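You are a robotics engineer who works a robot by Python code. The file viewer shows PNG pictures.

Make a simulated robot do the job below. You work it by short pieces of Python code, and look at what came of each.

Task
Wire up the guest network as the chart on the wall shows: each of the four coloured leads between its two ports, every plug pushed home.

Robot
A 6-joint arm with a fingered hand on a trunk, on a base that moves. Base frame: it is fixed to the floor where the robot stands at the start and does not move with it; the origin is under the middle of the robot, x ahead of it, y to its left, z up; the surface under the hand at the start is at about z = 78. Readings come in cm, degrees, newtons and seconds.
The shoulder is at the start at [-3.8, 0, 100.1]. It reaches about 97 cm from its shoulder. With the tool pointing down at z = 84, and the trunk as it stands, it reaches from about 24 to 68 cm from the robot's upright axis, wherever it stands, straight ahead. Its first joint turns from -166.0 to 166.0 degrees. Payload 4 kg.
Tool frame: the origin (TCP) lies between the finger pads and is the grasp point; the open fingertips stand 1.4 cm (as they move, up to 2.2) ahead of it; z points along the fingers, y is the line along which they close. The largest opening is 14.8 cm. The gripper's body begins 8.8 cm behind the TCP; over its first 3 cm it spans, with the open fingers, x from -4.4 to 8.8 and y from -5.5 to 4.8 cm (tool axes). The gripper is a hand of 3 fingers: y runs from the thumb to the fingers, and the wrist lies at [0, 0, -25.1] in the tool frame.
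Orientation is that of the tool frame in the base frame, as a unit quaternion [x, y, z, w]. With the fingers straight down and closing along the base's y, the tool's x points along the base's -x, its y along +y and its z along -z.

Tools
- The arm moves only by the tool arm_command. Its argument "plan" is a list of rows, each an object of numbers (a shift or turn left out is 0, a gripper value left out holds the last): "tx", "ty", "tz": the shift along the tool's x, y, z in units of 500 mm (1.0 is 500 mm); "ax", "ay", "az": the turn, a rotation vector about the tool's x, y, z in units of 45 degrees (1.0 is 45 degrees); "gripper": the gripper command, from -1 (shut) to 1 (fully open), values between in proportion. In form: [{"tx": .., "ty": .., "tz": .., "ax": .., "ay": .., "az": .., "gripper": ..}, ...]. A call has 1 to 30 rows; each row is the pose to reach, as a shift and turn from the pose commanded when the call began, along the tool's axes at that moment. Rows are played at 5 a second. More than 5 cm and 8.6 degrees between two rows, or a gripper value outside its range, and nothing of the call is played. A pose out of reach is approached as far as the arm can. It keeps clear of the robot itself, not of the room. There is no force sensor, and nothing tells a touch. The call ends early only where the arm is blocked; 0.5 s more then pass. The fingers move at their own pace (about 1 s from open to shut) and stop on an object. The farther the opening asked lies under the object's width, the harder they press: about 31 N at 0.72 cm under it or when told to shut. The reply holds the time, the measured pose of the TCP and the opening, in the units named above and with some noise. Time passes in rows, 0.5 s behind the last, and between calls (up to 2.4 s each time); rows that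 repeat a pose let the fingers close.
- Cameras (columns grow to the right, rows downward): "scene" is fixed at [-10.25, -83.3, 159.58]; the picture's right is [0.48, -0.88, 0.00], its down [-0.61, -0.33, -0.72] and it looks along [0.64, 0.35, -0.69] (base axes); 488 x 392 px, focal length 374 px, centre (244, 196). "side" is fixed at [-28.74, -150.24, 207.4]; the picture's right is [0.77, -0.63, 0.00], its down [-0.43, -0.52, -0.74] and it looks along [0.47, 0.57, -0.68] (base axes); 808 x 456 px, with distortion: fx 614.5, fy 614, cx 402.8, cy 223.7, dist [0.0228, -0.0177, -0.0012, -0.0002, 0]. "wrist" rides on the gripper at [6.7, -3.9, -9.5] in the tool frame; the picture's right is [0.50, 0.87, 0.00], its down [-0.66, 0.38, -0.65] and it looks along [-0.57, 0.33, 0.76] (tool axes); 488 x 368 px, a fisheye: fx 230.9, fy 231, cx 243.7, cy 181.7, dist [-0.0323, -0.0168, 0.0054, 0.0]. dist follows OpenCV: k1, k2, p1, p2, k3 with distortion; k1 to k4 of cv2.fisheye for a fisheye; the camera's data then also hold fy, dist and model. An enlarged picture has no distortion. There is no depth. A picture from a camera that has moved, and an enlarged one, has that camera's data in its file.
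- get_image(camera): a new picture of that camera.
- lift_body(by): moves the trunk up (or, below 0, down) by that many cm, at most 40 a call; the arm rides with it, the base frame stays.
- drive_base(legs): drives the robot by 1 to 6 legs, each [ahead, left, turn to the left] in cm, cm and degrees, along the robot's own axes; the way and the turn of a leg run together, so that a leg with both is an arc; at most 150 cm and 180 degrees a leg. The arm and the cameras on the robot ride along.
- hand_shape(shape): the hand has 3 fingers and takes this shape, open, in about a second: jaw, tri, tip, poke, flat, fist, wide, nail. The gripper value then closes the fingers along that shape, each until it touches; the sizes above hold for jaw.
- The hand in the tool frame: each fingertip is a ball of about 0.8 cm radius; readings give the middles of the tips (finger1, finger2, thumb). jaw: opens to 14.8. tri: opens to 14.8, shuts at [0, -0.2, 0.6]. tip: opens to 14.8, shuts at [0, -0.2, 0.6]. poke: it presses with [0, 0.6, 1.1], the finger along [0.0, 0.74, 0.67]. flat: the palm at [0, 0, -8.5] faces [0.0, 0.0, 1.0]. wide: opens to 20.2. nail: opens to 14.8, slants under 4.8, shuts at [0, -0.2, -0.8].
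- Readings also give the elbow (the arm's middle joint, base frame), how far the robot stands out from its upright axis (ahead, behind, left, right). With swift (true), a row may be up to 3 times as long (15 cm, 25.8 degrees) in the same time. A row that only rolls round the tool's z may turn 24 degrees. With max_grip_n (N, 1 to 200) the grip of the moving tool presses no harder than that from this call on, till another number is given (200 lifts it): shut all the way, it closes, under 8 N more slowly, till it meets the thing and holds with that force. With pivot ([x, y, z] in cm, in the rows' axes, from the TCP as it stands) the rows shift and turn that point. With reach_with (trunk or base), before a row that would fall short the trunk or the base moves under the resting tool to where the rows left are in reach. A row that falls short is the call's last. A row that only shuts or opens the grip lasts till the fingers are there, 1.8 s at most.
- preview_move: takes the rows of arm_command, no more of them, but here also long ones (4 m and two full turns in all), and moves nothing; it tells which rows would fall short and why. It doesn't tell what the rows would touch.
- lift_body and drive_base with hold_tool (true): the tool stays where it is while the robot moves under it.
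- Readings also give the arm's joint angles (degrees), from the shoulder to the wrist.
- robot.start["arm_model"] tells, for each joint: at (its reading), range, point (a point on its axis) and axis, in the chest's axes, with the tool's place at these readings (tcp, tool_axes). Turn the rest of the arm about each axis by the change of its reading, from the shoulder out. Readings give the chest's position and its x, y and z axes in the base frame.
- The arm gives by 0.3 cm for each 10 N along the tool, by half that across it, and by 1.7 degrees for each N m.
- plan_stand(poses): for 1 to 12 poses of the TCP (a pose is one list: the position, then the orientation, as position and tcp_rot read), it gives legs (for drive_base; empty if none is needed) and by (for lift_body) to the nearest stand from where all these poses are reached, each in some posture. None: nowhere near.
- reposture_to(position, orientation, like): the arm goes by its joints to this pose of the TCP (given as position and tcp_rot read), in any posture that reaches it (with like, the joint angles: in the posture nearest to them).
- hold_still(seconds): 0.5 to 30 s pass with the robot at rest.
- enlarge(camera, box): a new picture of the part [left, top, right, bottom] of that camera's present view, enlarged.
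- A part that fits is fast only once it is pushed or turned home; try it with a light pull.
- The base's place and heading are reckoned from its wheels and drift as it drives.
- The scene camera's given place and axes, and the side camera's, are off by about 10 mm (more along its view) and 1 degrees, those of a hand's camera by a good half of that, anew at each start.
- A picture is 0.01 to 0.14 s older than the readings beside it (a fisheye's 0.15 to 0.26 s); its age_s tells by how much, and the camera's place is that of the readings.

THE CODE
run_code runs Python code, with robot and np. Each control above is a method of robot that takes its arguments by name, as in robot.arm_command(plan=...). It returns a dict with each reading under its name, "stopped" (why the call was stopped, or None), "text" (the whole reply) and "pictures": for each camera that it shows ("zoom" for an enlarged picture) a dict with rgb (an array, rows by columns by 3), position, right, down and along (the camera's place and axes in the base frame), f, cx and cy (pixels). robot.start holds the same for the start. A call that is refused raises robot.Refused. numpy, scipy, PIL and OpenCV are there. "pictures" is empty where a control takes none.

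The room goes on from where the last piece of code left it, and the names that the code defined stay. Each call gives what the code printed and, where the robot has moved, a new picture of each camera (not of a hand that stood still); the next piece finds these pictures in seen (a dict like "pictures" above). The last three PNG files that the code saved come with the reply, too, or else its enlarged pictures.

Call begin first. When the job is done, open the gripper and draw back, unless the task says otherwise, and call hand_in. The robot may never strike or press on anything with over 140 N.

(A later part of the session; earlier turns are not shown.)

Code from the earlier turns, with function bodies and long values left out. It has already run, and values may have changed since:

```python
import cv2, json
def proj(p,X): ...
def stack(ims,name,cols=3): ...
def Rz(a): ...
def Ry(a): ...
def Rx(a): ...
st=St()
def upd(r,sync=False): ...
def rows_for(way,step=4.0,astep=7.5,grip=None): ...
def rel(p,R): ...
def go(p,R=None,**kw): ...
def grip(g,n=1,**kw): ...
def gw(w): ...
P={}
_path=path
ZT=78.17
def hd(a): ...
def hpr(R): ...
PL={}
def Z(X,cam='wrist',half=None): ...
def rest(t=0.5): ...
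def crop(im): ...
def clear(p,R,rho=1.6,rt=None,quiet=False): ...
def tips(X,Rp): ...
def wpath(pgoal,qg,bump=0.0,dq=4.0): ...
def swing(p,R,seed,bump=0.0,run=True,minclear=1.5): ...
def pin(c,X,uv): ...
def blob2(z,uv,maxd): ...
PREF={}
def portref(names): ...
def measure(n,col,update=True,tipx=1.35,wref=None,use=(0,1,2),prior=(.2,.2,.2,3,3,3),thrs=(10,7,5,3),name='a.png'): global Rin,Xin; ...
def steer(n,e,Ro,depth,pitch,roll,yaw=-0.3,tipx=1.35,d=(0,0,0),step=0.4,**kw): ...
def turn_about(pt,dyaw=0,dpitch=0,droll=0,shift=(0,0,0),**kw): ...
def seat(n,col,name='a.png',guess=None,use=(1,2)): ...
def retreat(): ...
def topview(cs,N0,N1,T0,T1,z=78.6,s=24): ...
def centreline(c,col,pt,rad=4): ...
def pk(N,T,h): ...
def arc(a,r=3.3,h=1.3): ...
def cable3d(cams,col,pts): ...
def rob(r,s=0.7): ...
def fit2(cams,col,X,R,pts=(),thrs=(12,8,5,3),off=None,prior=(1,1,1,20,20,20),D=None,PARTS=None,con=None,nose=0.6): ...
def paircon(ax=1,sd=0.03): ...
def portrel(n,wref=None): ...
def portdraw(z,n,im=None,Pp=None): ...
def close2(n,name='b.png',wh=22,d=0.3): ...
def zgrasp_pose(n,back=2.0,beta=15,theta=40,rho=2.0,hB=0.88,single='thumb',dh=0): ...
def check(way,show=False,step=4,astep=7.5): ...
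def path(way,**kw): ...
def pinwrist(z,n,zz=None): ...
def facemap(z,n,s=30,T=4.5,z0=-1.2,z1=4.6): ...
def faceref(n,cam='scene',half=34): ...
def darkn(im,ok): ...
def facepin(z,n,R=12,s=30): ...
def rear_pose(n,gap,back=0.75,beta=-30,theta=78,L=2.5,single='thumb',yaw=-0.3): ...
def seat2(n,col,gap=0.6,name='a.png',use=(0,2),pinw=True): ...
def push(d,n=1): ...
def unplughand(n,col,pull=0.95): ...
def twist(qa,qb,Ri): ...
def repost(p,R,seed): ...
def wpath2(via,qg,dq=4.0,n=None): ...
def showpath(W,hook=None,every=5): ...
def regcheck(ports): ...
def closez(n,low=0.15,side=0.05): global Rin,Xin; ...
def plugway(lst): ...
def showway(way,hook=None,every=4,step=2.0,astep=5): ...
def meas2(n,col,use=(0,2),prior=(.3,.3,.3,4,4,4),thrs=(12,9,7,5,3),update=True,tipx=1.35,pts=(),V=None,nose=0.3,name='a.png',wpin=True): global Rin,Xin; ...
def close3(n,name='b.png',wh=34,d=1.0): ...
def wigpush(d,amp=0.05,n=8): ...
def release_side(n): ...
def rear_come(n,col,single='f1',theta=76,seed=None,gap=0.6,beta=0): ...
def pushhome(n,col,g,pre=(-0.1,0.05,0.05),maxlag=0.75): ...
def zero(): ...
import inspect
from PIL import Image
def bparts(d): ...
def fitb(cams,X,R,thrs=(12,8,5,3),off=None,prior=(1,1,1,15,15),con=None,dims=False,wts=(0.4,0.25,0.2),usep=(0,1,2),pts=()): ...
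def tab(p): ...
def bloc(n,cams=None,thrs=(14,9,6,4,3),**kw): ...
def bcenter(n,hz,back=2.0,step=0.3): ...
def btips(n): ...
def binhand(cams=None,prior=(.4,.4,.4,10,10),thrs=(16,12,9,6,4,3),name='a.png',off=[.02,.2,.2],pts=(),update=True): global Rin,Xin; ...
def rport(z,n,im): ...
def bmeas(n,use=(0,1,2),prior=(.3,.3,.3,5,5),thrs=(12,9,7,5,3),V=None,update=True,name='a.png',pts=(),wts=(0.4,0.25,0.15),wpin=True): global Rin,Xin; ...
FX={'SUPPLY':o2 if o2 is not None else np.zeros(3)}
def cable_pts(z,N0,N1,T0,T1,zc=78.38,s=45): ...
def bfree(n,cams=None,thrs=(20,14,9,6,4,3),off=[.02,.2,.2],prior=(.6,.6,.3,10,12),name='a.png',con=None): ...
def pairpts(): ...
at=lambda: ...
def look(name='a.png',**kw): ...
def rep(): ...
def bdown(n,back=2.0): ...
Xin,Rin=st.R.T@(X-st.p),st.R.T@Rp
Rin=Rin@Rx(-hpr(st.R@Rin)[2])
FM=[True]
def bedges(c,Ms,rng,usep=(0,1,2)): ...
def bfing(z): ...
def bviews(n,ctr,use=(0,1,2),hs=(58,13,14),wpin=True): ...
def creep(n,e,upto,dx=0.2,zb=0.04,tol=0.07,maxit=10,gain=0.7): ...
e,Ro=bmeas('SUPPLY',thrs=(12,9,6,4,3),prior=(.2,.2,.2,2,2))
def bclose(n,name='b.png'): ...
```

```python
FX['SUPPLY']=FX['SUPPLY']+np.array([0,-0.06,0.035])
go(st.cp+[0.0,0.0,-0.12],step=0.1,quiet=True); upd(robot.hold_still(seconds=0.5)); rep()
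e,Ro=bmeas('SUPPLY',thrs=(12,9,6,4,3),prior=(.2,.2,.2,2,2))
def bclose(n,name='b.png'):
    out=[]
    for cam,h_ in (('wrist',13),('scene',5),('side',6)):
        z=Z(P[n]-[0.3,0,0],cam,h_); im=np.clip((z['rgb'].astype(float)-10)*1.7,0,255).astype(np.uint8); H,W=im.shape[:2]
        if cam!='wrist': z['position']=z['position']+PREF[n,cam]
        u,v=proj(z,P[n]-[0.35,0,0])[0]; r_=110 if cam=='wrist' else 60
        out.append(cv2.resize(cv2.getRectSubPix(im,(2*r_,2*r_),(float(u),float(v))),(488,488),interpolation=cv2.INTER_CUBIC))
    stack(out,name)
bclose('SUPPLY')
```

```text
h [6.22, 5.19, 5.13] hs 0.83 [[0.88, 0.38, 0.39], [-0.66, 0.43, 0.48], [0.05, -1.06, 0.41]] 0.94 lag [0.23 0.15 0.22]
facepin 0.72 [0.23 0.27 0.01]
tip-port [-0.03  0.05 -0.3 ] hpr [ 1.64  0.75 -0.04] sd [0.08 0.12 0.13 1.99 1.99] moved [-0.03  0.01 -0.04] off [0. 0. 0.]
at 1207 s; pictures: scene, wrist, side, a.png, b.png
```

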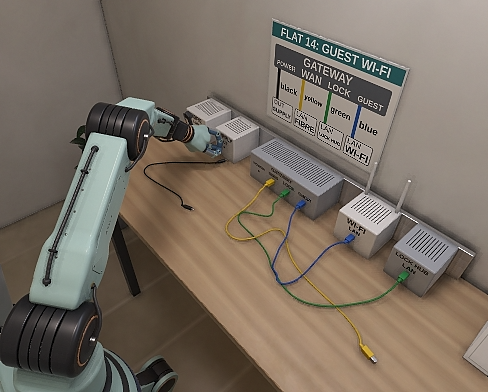

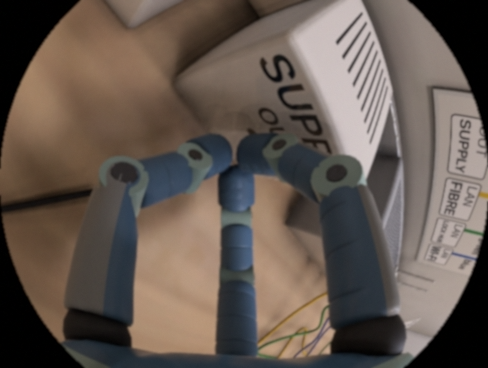

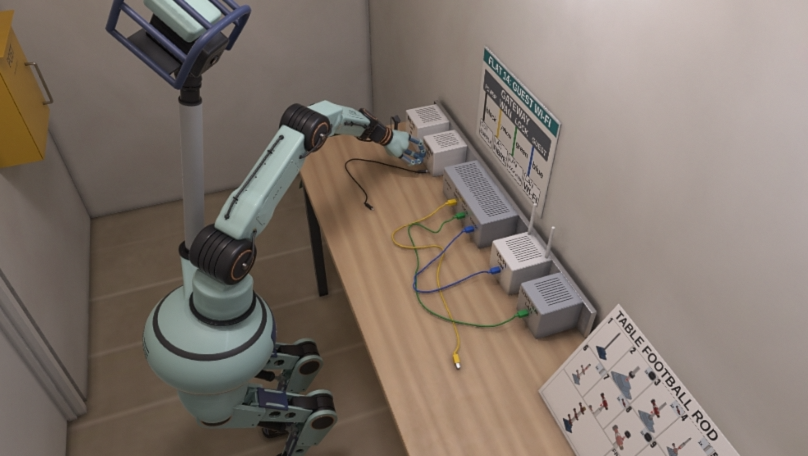

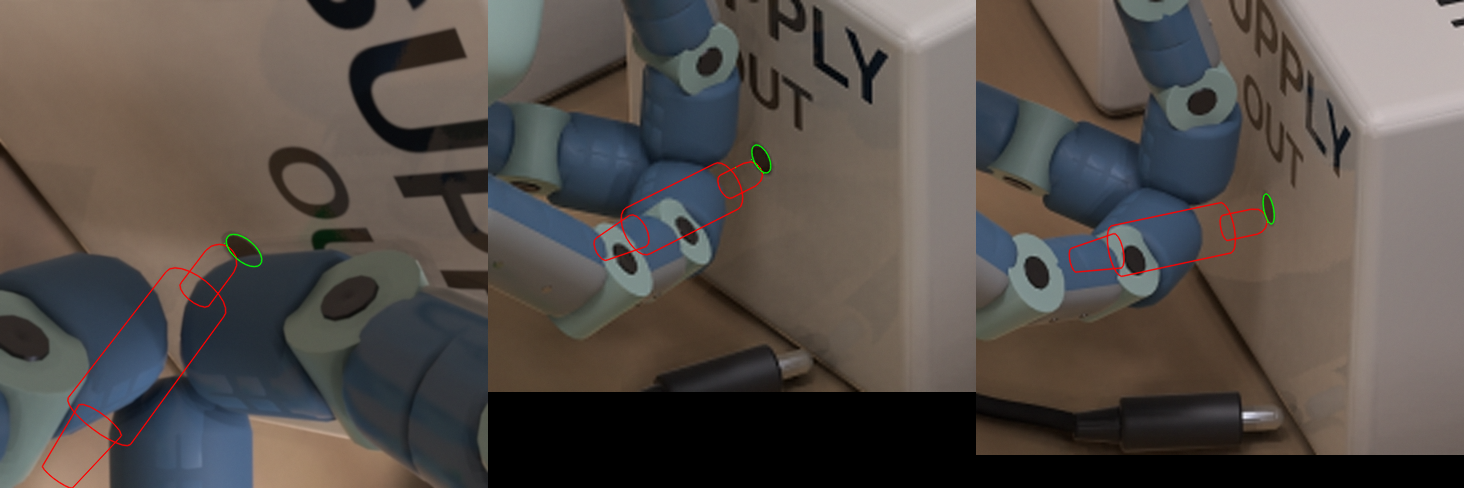

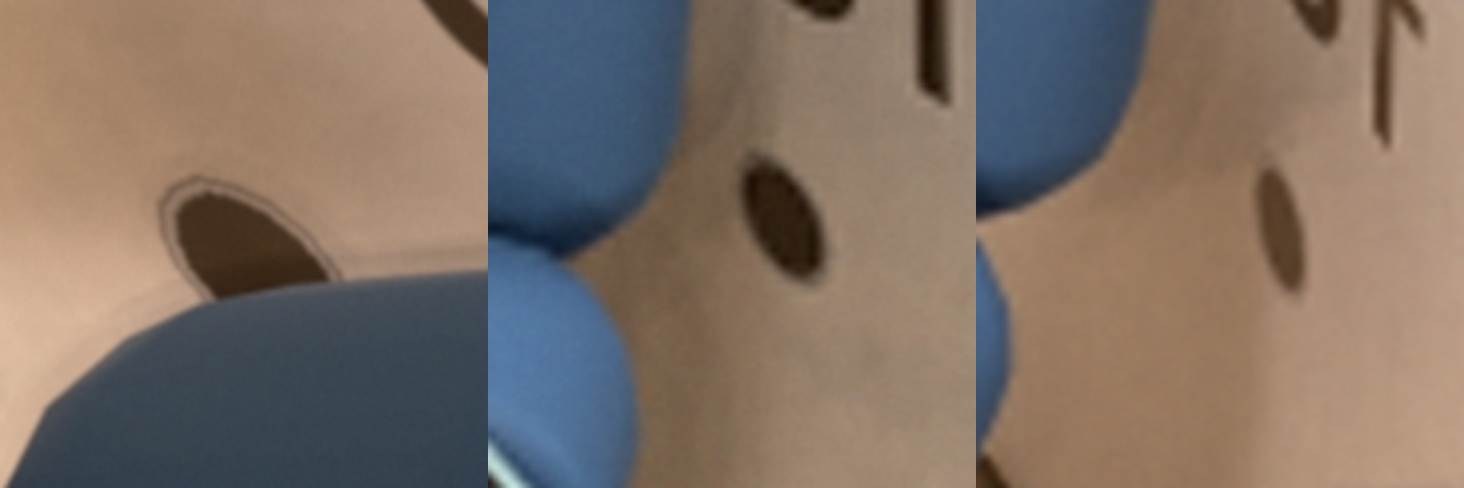

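```python
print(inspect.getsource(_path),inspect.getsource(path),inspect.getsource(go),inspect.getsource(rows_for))
go(st.cp+[-2.5,0,0.5],step=0.5,quiet=True); grip(gw(4.5),2,max_grip_n=4); go(st.cp+[0,-1.5,-1.5],step=1,quiet=True); rest()
FM[0]=False; BW=[0.6,5]
zw=Z([83,-0.5,78.7],'wrist',55); z2=Z([83,-0.5,78.7],'scene',20); z3=Z([83,-0.5,78.7],'side',20)
stack([zw['rgb'],z2['rgb'],crop(z3['rgb'])],'a.png')
Image.fromarray(topview(zw,77,87,-6,4,z=78.7,s=50)).save('b.png')
zs=Z([66,-14,78.5],'scene',95); Image.fromarray(topview(zs,48,86,-42,22,z=78.4,s=18)).save('c.png')
```

```text
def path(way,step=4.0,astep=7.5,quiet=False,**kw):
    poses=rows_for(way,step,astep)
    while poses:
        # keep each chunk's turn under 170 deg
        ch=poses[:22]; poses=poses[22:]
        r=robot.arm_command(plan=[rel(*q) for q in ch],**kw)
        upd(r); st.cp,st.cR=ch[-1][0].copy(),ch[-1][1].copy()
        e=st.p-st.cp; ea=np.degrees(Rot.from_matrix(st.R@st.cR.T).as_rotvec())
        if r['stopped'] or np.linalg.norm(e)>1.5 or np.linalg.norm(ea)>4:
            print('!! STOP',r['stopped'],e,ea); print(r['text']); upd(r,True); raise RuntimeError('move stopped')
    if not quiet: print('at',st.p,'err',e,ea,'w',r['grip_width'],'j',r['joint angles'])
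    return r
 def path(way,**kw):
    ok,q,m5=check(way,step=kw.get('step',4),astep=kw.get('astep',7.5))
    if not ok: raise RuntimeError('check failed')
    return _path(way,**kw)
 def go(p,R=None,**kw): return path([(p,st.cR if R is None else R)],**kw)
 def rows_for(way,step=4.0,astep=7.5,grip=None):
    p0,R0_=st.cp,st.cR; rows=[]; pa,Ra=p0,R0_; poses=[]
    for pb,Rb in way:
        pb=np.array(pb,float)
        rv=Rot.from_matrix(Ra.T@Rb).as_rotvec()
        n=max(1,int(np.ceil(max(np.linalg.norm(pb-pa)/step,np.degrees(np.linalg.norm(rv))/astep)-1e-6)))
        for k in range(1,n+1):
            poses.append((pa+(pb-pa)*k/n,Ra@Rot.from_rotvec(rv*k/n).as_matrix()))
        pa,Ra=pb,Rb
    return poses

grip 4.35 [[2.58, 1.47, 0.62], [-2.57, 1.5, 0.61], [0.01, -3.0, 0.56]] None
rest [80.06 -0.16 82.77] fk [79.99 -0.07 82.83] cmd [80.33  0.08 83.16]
at 1211 s; pictures: scene, wrist, side, a.png, b.png, c.png
```

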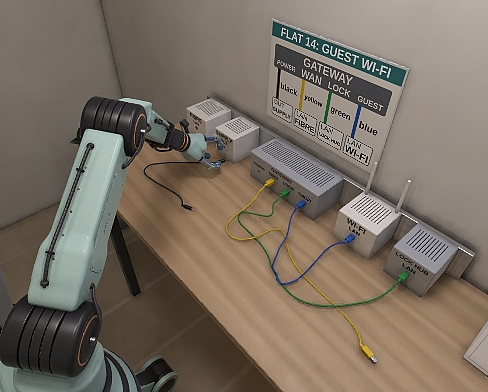

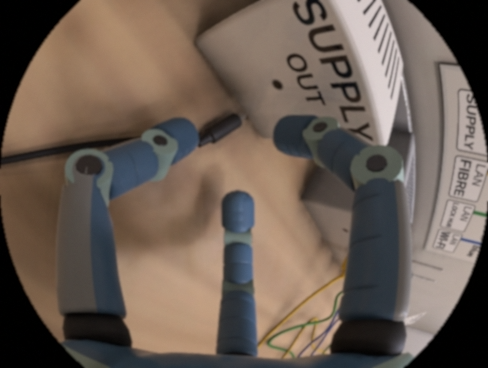

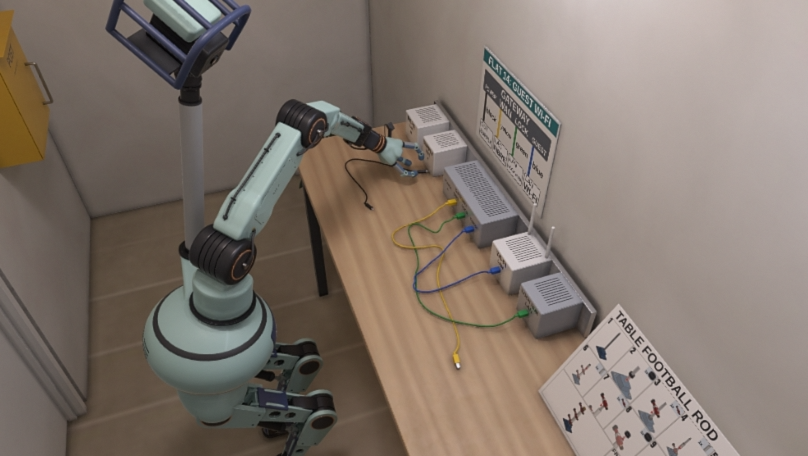

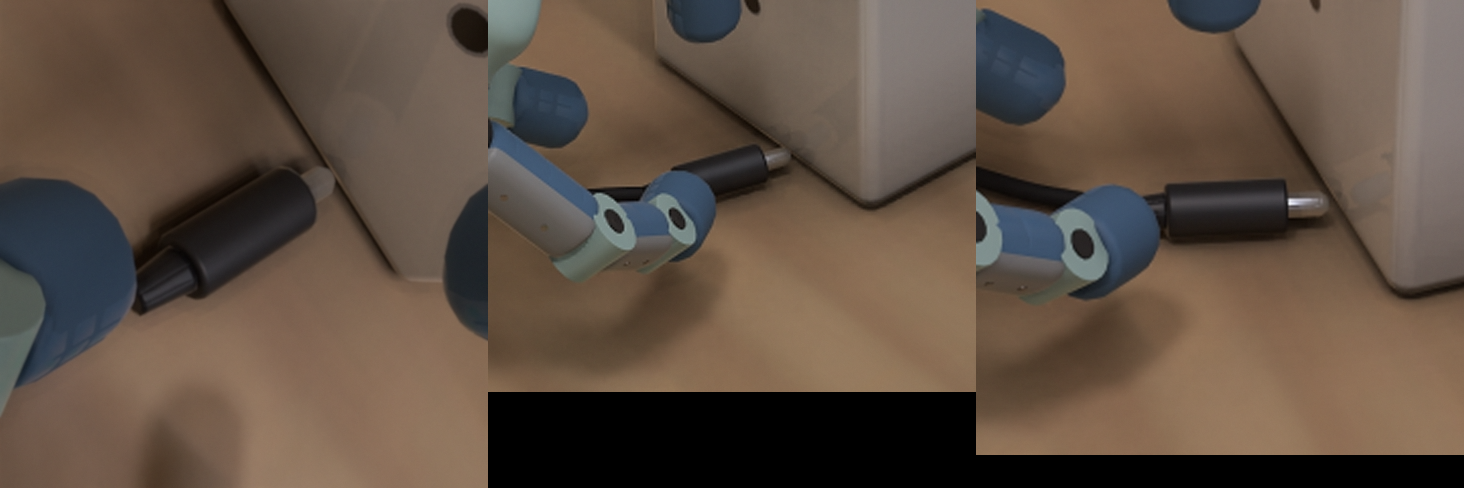

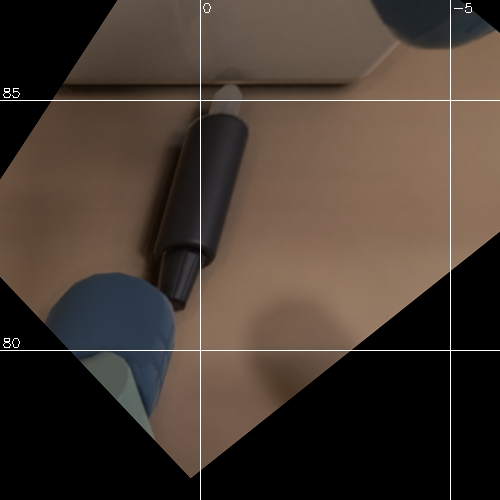

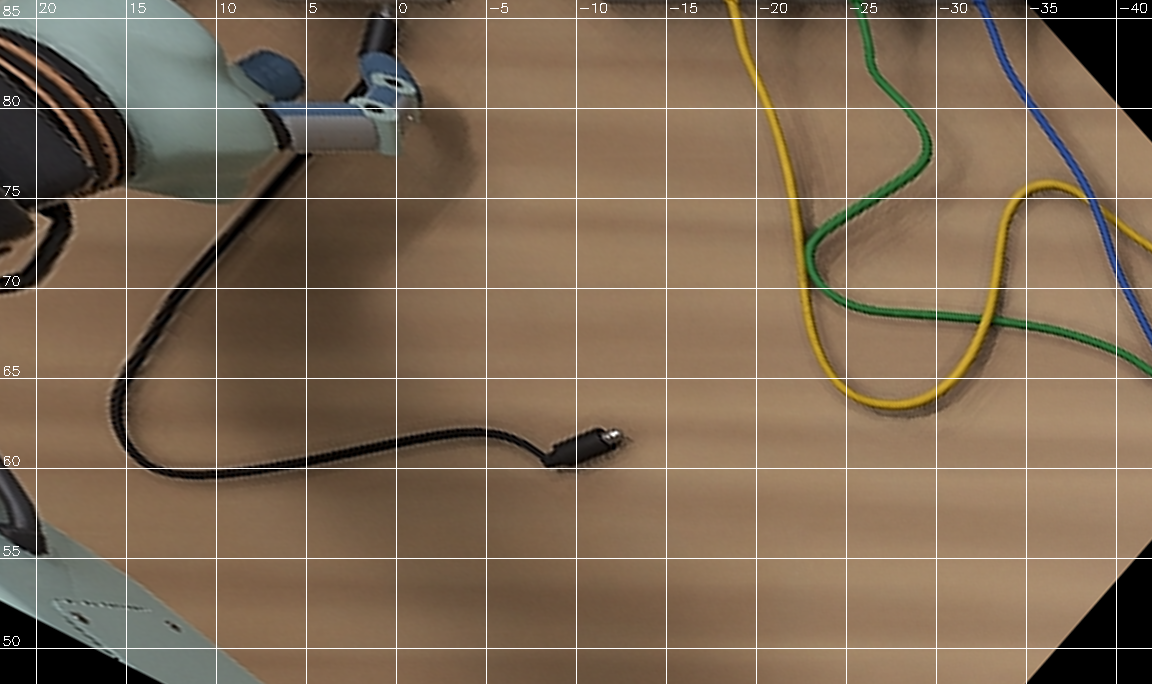

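```python
PL['k1']=(np.array([84.5,-0.45,78.72]),Rz(-15.5)); ims=bloc('k1',[zw,z2,z3],off=[.02,.3,.3])
KW=dict(beta=0,theta=48,hB=1.0,back=2.1,single='f1')
p,R=zgrasp_pose('k1',**KW); clear(p,R,1.8)
grip(gw(2.6),2); grip(gw(2.05),3)
go(p+[-0.2,0.1,1.8],R,step=0.6,astep=3,quiet=True); rest(); bloc('k1'); btips('k1')
ims=bdown('k1',2.05); X,Rp=PL['k1']
stack(ims+[crop(Z(X-Rp[:,0]*1.0,'side',16)['rgb'])],'a.png')
```

```text
k1 [84.31 -0.34 78.72] [-15.35  -0.12  -0.  ] sd [0.04 0.03 0.05 0.45 0.42]
table: [('f2tip', np.float64(0.05)), ('thtip', np.float64(0.05)), ('thdip', np.float64(0.43)), ('f2dip', np.float64(0.43))] boxes: [('f1tip', np.float64(1.02)), ('f1dip', np.float64(1.08)), ('f1mid', np.float64(1.76))]
grip 2.58 [[1.79, 1.1, 0.63], [-1.8, 0.99, 0.66], [0.0, -2.13, 0.53]] None
grip 2.19 [[1.49, 0.85, 0.62], [-1.5, 0.85, 0.56], [0.01, -1.83, 0.61]] None
rest [81.91  0.31 81.72] fk [81.85  0.11 81.66] cmd [82.12  0.31 81.91]
k1 [84.28 -0.3  78.73] [-15.45   0.    -0.  ] sd [0.03 0.04 0.05 0.57 0.45]
tips [[-0.81, -0.05, 3.94], [-2.61, -1.66, 1.94], [-2.62, 1.55, 1.91]]
shift [ 0.56 -0.1  -0.99]
rest [82.56  0.23 80.84] fk [82.45  0.06 80.73] cmd [82.68  0.21 80.92]
k1 [84.26 -0.25 78.72] [-15.56  -0.01  -0.  ] sd [0.03 0.04 0.04 0.57 0.43]
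shift [-0.12  0.04 -0.61]
rest [82.44  0.28 80.22] fk [82.32  0.21 80.11] cmd [82.56  0.25 80.32]
k1 [84.21 -0.27 78.73] [-15.54   0.02  -0.  ] sd [0.03 0.04 0.04 0.57 0.47]
tips [[-0.21, 0.05, 2.44], [-2.01, -1.56, 0.44], [-2.02, 1.65, 0.42]]
grip 1.61 [[1.45, 0.71, 0.5], [-1.34, 0.76, 0.61], [-0.01, -1.68, 0.6]] None
h [2.64, 0.78, 0.8] hs 1.35 [[1.45, 0.71, 0.5], [-1.34, 0.76, 0.61], [-0.03, -1.61, 0.56]] 1.57 lag [ 0.26 -0.04 -0.33]
k1 [84.15 -0.15 78.72] [-13.93   0.02   0.  ] sd [0.03 0.04 0.04 0.57 0.49]
tips [[-0.47, 0.02, 2.09], [-2.02, -1.37, 0.23], [-2.03, 1.34, 0.25]]
at 1224 s; pictures: scene, wrist, side, a.png
```

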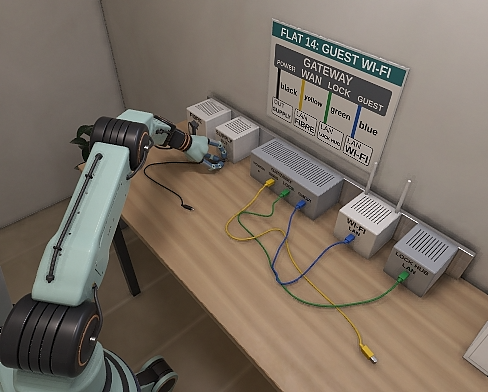

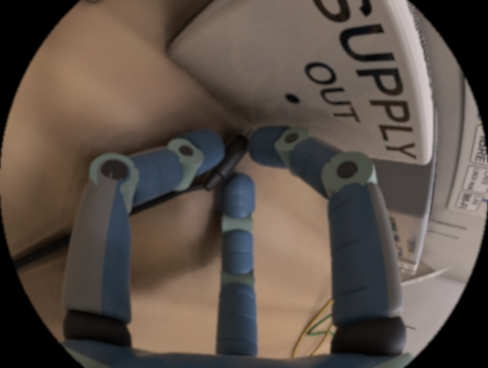

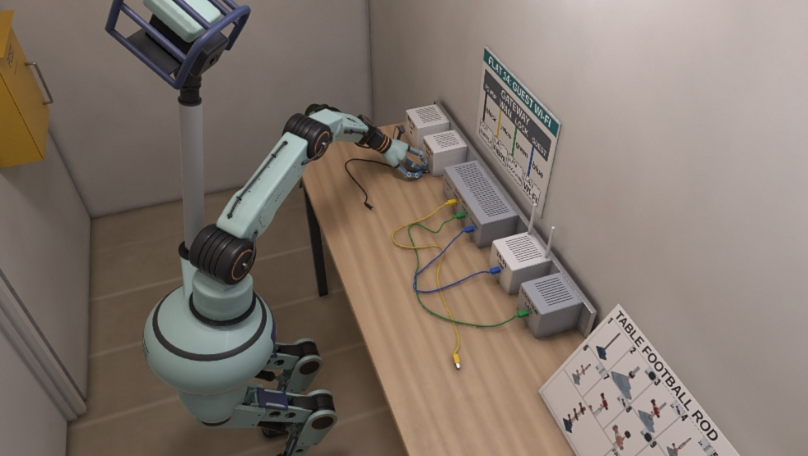

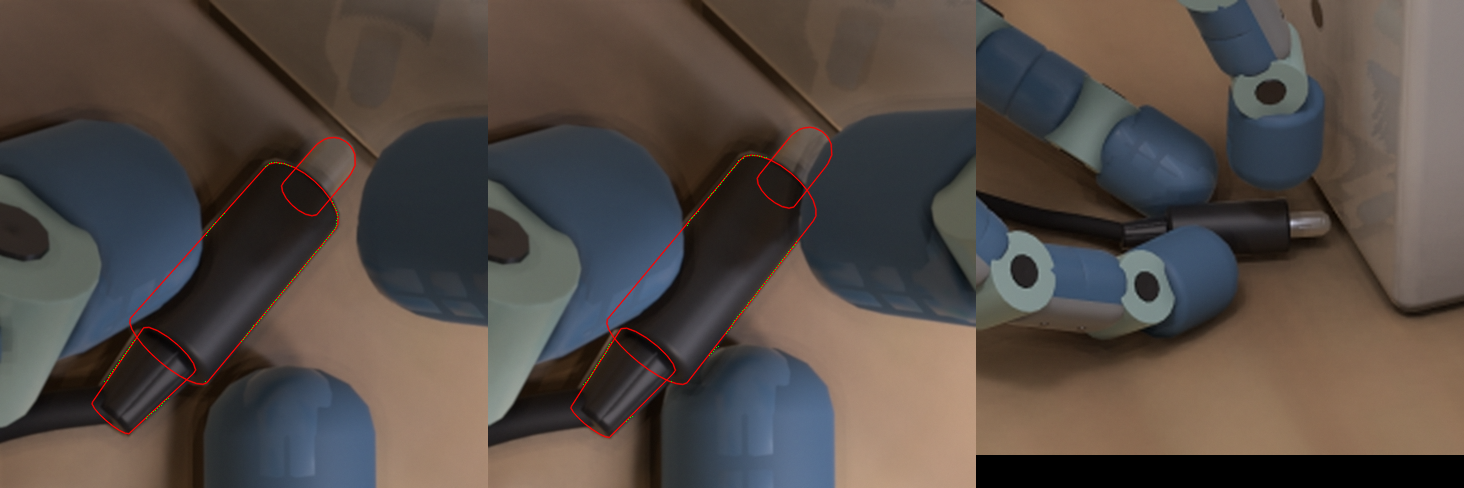

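```python
def bpick(n):
    global Xin,Rin
    X,Rp=PL[n]
    grip(gw(1.35),3,max_grip_n=5); go(st.cp+[0,0,-0.08],step=0.1,quiet=True)
    grip(gw(0.9),3,max_grip_n=6); grip(gw(0.55),3,max_grip_n=7); rep(); btips(n)
    Xin,Rin=st.R.T@(X-st.p),st.R.T@Rp
    go(st.cp+[0,0,1.6]-Rp[:,0]*0.3,step=0.2,quiet=True); rep()
bpick('k1'); BW=[1,2]; look('c.png')
Rin=Rin@Rx(-hpr(st.R@Rin)[2])
way=plugway([([80,-0.5,80.2],-20,2,0),([73,-3,80.4],-35,2,0),([66,-4,80.5],-44,2,0),([62.3,-4.1,80.5],-47,2,0)])
path(way,step=0.9,astep=2.5); rest(); rep(); look(thrs=(14,10,7,5,4,3))
zw=Z([63.5,-4,78.5],'wrist',70); Image.fromarray(topview(zw,60,68,-10,1,z=78.38,s=70)).save('b.png')
for r_ in cable_pts(zw,62.5,66.5,-7,-1): print(r_[0],[(float(a),b) for a,b in r_[1]])
```

```text
grip 1.44 [[0.59, 0.44, 0.2], [-1.11, 0.85, 0.49], [-0.02, -1.16, 0.42]] None
grip 1.27 [[0.6, 0.33, 0.11], [-1.14, 0.8, 0.51], [0.04, -1.1, 0.44]] None
grip 1.23 [[0.49, 0.37, 0.18], [-1.14, 0.8, 0.51], [-0.03, -1.09, 0.54]] None
h [1.83, 0.71, 0.72] hs 1.10 [[0.49, 0.37, 0.18], [-1.14, 0.8, 0.51], [-0.03, -1.09, 0.54]] 1.23 lag [ 0.34 -0.05 -0.13]
tips [[-1.46, -0.15, 1.28], [-2.04, -1.32, 0.16], [-1.96, 0.87, 0.17]]
h [3.0, 1.77, 1.66] hs 1.17 [[0.86, 0.37, 0.46], [-1.2, 0.61, 0.46], [-0.04, -1.41, 0.61]] 1.22 lag [0.25 0.05 0.35]
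in hand [0.58 0.39 2.16] world [83.97 -0.33 79.85] [-16.15   1.6   -0.38] sd [0.06 0.04 0.11 1.03 0.71] off [[0.0, 0.0, 0.0], [-0.17, -0.04, -0.01], [0.02, -0.09, -0.16]]
 tips [[-1.14, 0.12, 1.29], [-2.2, -1.12, 0.02], [-2.13, 1.21, -0.06]]
at [60.82 -2.72 81.37] err [-0.08 -0.13 -0.09] [-0.28  0.13  0.17] w 1.18 j [-58.4, 46.5, 0.0, 82.3, 121.7, -74.6, 16.1]
rest [60.84 -2.72 81.38] fk [60.74 -2.76 81.39] cmd [60.9  -2.59 81.46]
h [3.58, 2.31, 2.35] hs 1.13 [[0.86, 0.37, 0.46], [-1.24, 0.64, 0.52], [-0.02, -1.26, 0.56]] 1.18 lag [0.06 0.13 0.08]
in hand [0.46 0.22 2.12] world [62.2  -4.06 80.33] [-45.69  -3.72  -0.36] sd [0.06 0.04 0.11 1.11 0.69] off [[0.0, 0.0, 0.0], [0.01, 0.0, 0.01], [-0.09, 0.01, -0.15]]
 tips [[-0.84, 0.06, 1.49], [-2.02, -1.21, 0.28], [-1.91, 1.04, 0.32]]
-1.0 [(63.1, 0.51)]
-1.49 [(63.31, 0.49)]
-1.98 [(63.51, 0.49)]
-2.47 [(63.69, 0.44)]
-2.96 [(63.87, 0.44)]
-3.44 [(63.99, 0.42)]
-3.93 [(64.09, 0.4)]
-4.42 [(64.18, 0.4)]
-4.91 [(64.22, 0.4)]
-5.4 [(64.23, 0.38)]
-5.89 [(64.2, 0.4)]
-6.38 [(64.12, 0.42)]
-6.87 [(64.01, 0.47), (62.62, 0.22)]
at 1236 s; pictures: scene, wrist, side, c.png, a.png, b.png
```

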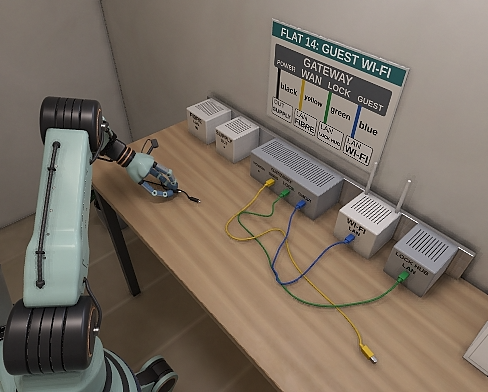

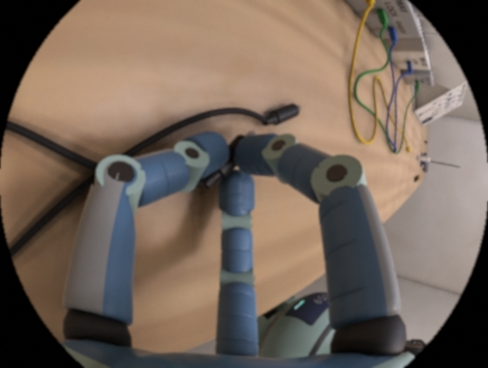

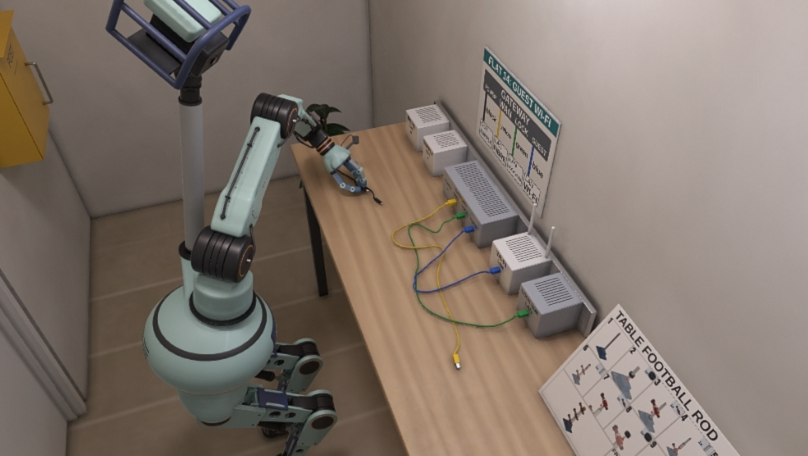

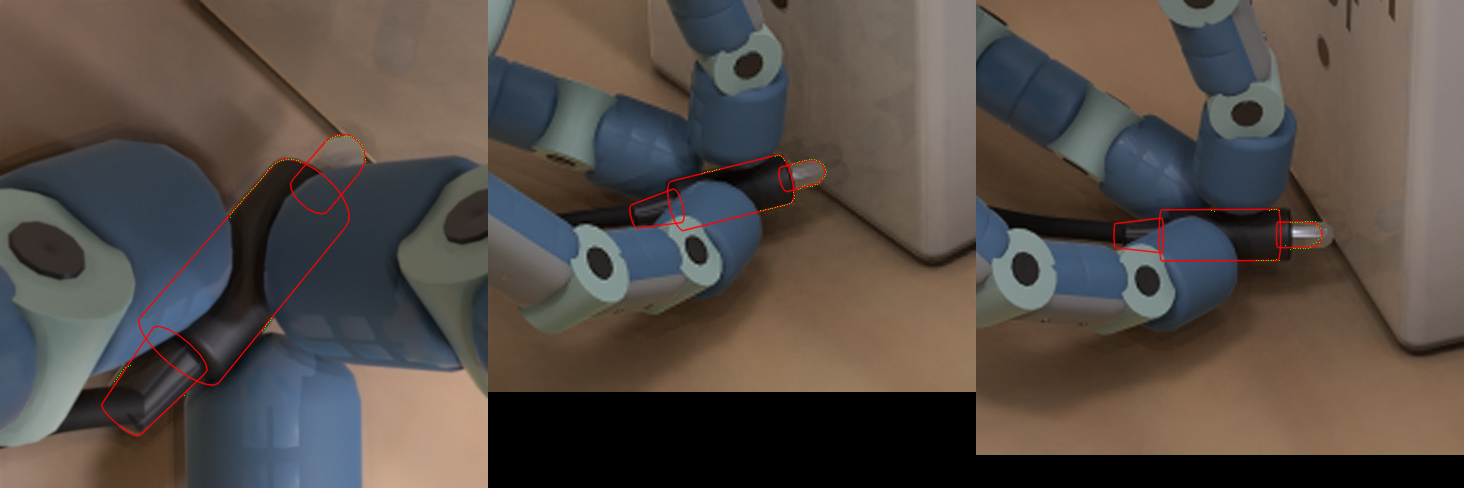

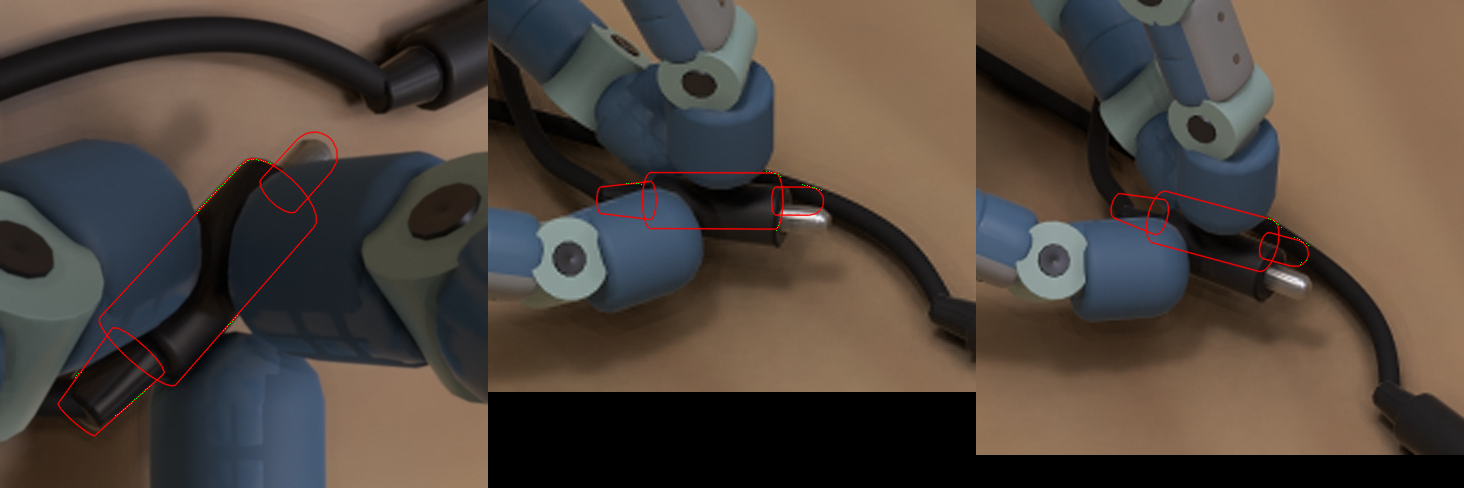

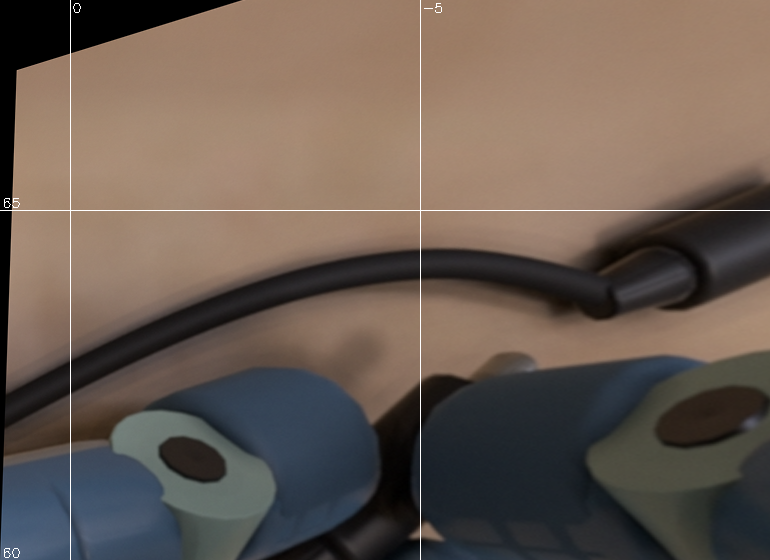

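```python
def mid(): T_=pairpts(); return (T_[1]+T_[2])/2
def ridge_on(tgt):
    go(st.cp+np.array([*tgt,ZT+1.9])-mid(),step=0.4,quiet=True); rest()
    go(st.cp+np.array([*tgt,ZT+1.45])-mid(),step=0.15,quiet=True); rest(); print('mid',mid()-[*tgt,ZT])
    d=np.array([*tgt,ZT+1.28])-mid(); go(st.cp+d*[0.7,0.7,1],step=0.1,quiet=True); rest(); print('mid',mid()-[*tgt,ZT]); rep()
def sink(dz,w,n=6):
    rows=[]
    for k in range(1,n+1):
        r_=rel(st.cp+[0,0,-dz*k/n],st.cR); r_['gripper']=gw(w); rows.append(r_)
    r=robot.arm_command(plan=rows,max_grip_n=4); upd(r); st.cp=st.cp+[0,0,-dz]; rep()
ridge_on([63.70,-2.78])
X=mid()+hd(-47)*2-[0,0,0.3]
stack([Z(X-hd(-47),'wrist',48)['rgb'],Z(X-hd(-47)*1.5,'scene',14)['rgb'],crop(Z(X-hd(-47)*1.5,'side',16)['rgb'])],'a.png')
```

```text
rest [63.59 -2.91 80.72] fk [63.63 -2.87 80.9 ] cmd [63.85 -2.67 81.03]
rest [63.96 -2.56 80.51] fk [63.88 -2.64 80.64] cmd [64.06 -2.48 80.78]
mid [0.2  0.14 1.52]
rest [63.76 -2.88 80.4 ] fk [63.79 -2.87 80.43] cmd [63.92 -2.57 80.53]
mid [ 0.02 -0.15  1.46]
h [2.52, 1.45, 1.47] hs 1.11 [[0.65, 0.37, 0.39], [-1.05, 0.75, 0.58], [0.01, -1.2, 0.48]] 1.16 lag [0.16 0.3  0.13]
at 1241 s; pictures: scene, wrist, side, a.png
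```

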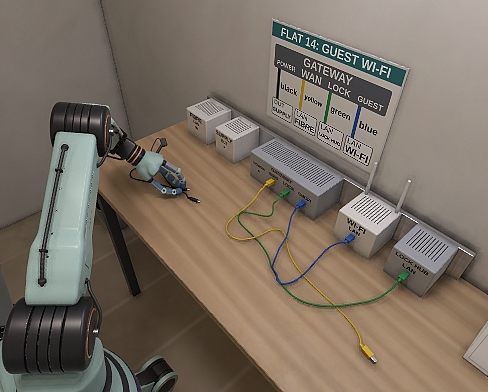

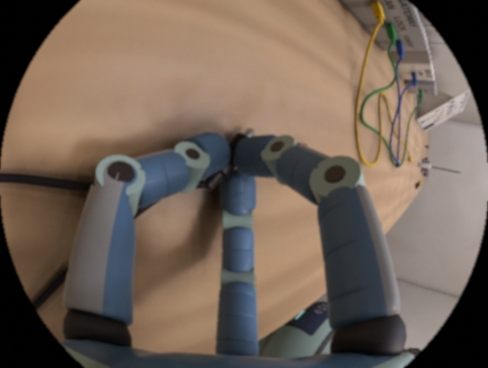

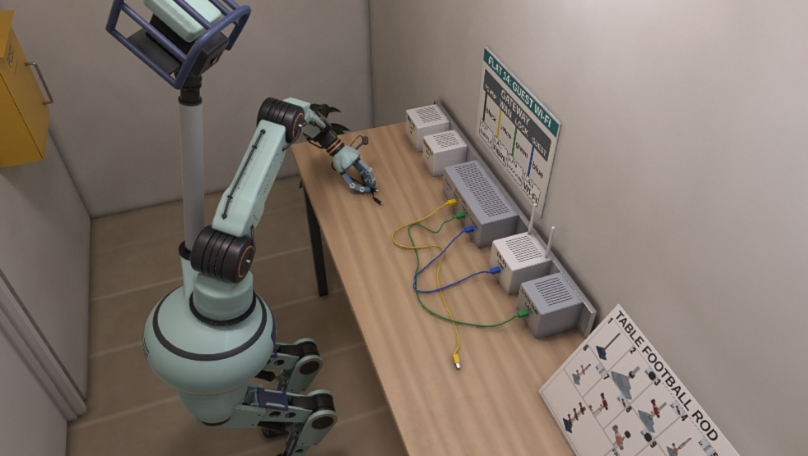

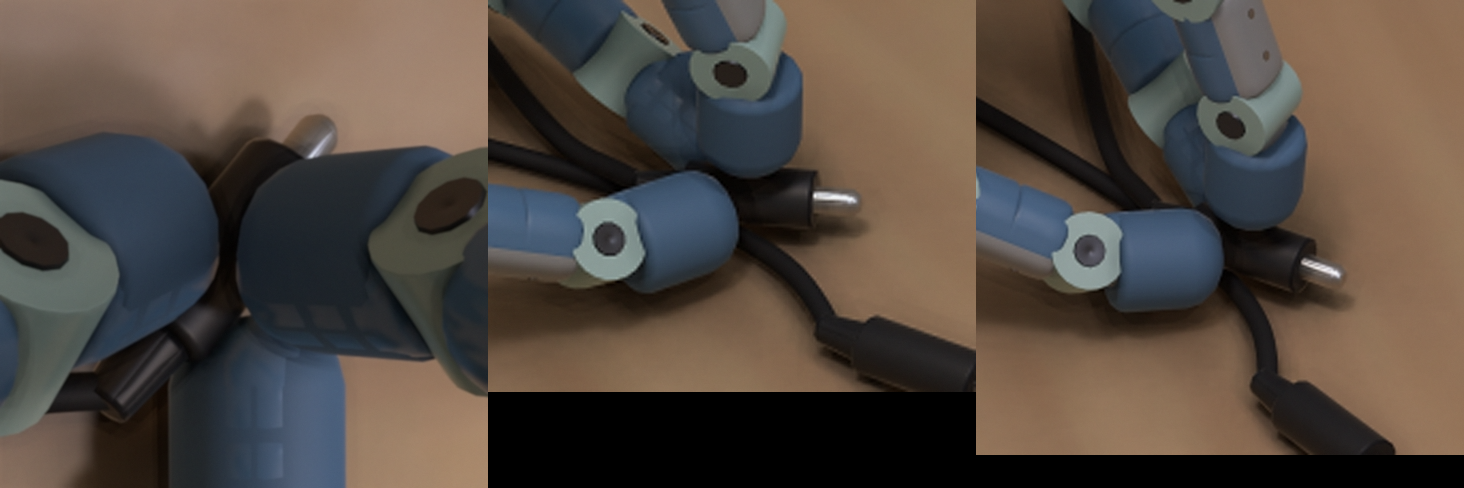

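```python
go(st.cp+[0,0.03,-0.3],step=0.1,quiet=True); rep()
sink(0.75,1.55,n=6)
def three(X,h,name='a.png'): stack([Z(X-hd(h),'wrist',48)['rgb'],Z(X-hd(h)*1.5,'scene',14)['rgb'],crop(Z(X-hd(h)*1.5,'side',16)['rgb'])],name)
three(X,-47)
```

```text
h [2.25, 1.25, 1.17] hs 1.12 [[0.52, 0.41, 0.25], [-1.01, 0.79, 0.5], [0.01, -1.2, 0.48]] 1.12 lag [0.16 0.08 0.12]
h [1.91, 0.71, 0.7] hs 1.24 [[0.76, 0.48, 0.3], [-1.17, 0.89, 0.49], [-0.01, -1.29, 0.41]] 1.59 lag [ 0.17  0.04 -0.15]
at 1244 s; pictures: scene, wrist, side, a.png
```

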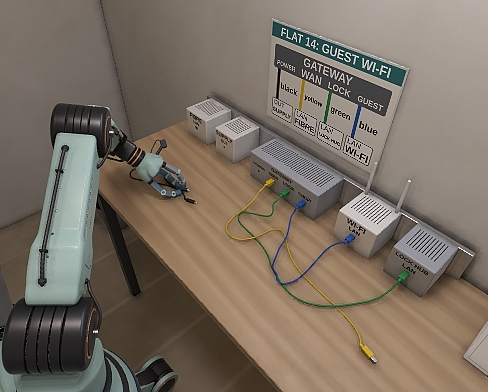

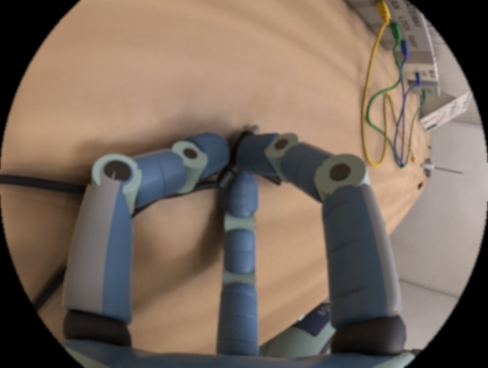

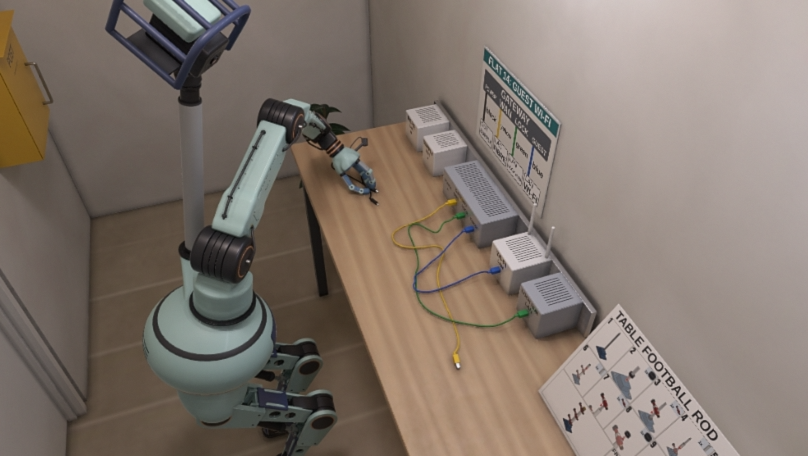

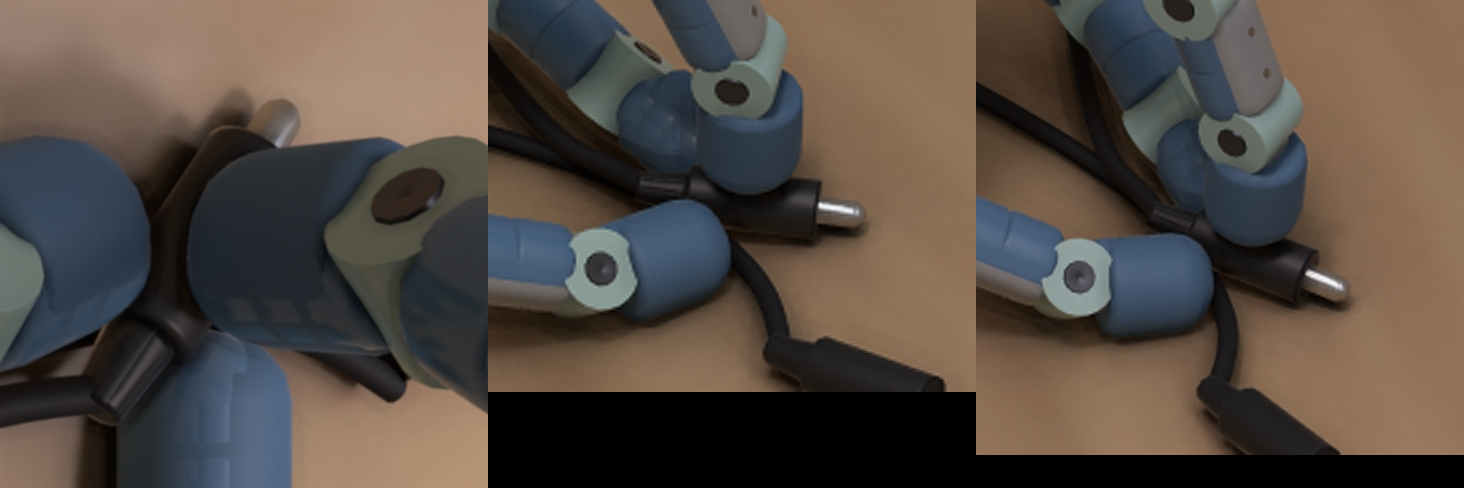

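```python
PL['k1']=(np.array([X[0],X[1],ZT+0.6])+hd(-47)*0.1,Rz(-48)@Ry(9)); BW=[0.8,4]
bfree('k1',name='b.png',prior=(.4,.4,.15,6,8),thrs=(16,12,8,6,4,3))
X,Rp=PL['k1']
grip(gw(1.1),3,max_grip_n=5); rep(); grip(gw(0.6),3,max_grip_n=7); rep()
Xin,Rin=st.R.T@(X-st.p),st.R.T@Rp
go(st.cp+[0,0,1.6],step=0.2,quiet=True); go(st.cp+[2.0,0,0],step=0.4,quiet=True); rep(); BW=[1,2]; look()
```

```text
k1 [65.37 -4.38 78.61] h 0.44 [-40.78   3.84   0.81] sd [0.03 0.08 0.09 1.2  0.85] off [[0.0, -0.0, 0.0], [0.04, -0.07, -0.05], [-0.15, 0.2, 0.17]]
tips [[-1.67, 0.2, 1.36], [-2.56, -1.05, 0.11], [-2.46, 1.41, 0.08]]
grip 1.58 [[0.81, 0.53, 0.39], [-1.17, 0.89, 0.49], [0.01, -1.17, 0.44]] None
h [1.92, 0.73, 0.76] hs 1.19 [[0.81, 0.53, 0.39], [-1.17, 0.89, 0.49], [0.01, -1.17, 0.44]] 1.58 lag [ 0.1   0.01 -0.17]
grip 1.43 [[0.81, 0.53, 0.39], [-1.01, 0.84, 0.59], [-0.07, -1.12, 0.37]] None
h [1.94, 0.76, 0.8] hs 1.09 [[0.81, 0.53, 0.39], [-1.01, 0.84, 0.59], [-0.07, -1.12, 0.37]] 1.43 lag [ 0.11 -0.02 -0.19]
h [3.02, 1.9, 1.86] hs 1.20 [[0.72, 0.36, 0.34], [-1.17, 0.77, 0.44], [0.05, -1.3, 0.52]] 1.24 lag [0.3  0.3  0.25]
in hand [0.57 0.38 2.46] world [67.16 -4.5  79.66] [-47.65  10.47  -0.35] sd [0.06 0.04 0.12 1.02 0.76] off [[0.0, -0.0, 0.0], [-0.11, 0.05, 0.13], [-0.1, -0.02, -0.24]]
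 tips [[-1.72, 0.04, 1.24], [-2.37, -1.28, -0.02], [-2.36, 1.13, -0.05]]
at 1249 s; pictures: scene, wrist, side, b.png, a.png
```

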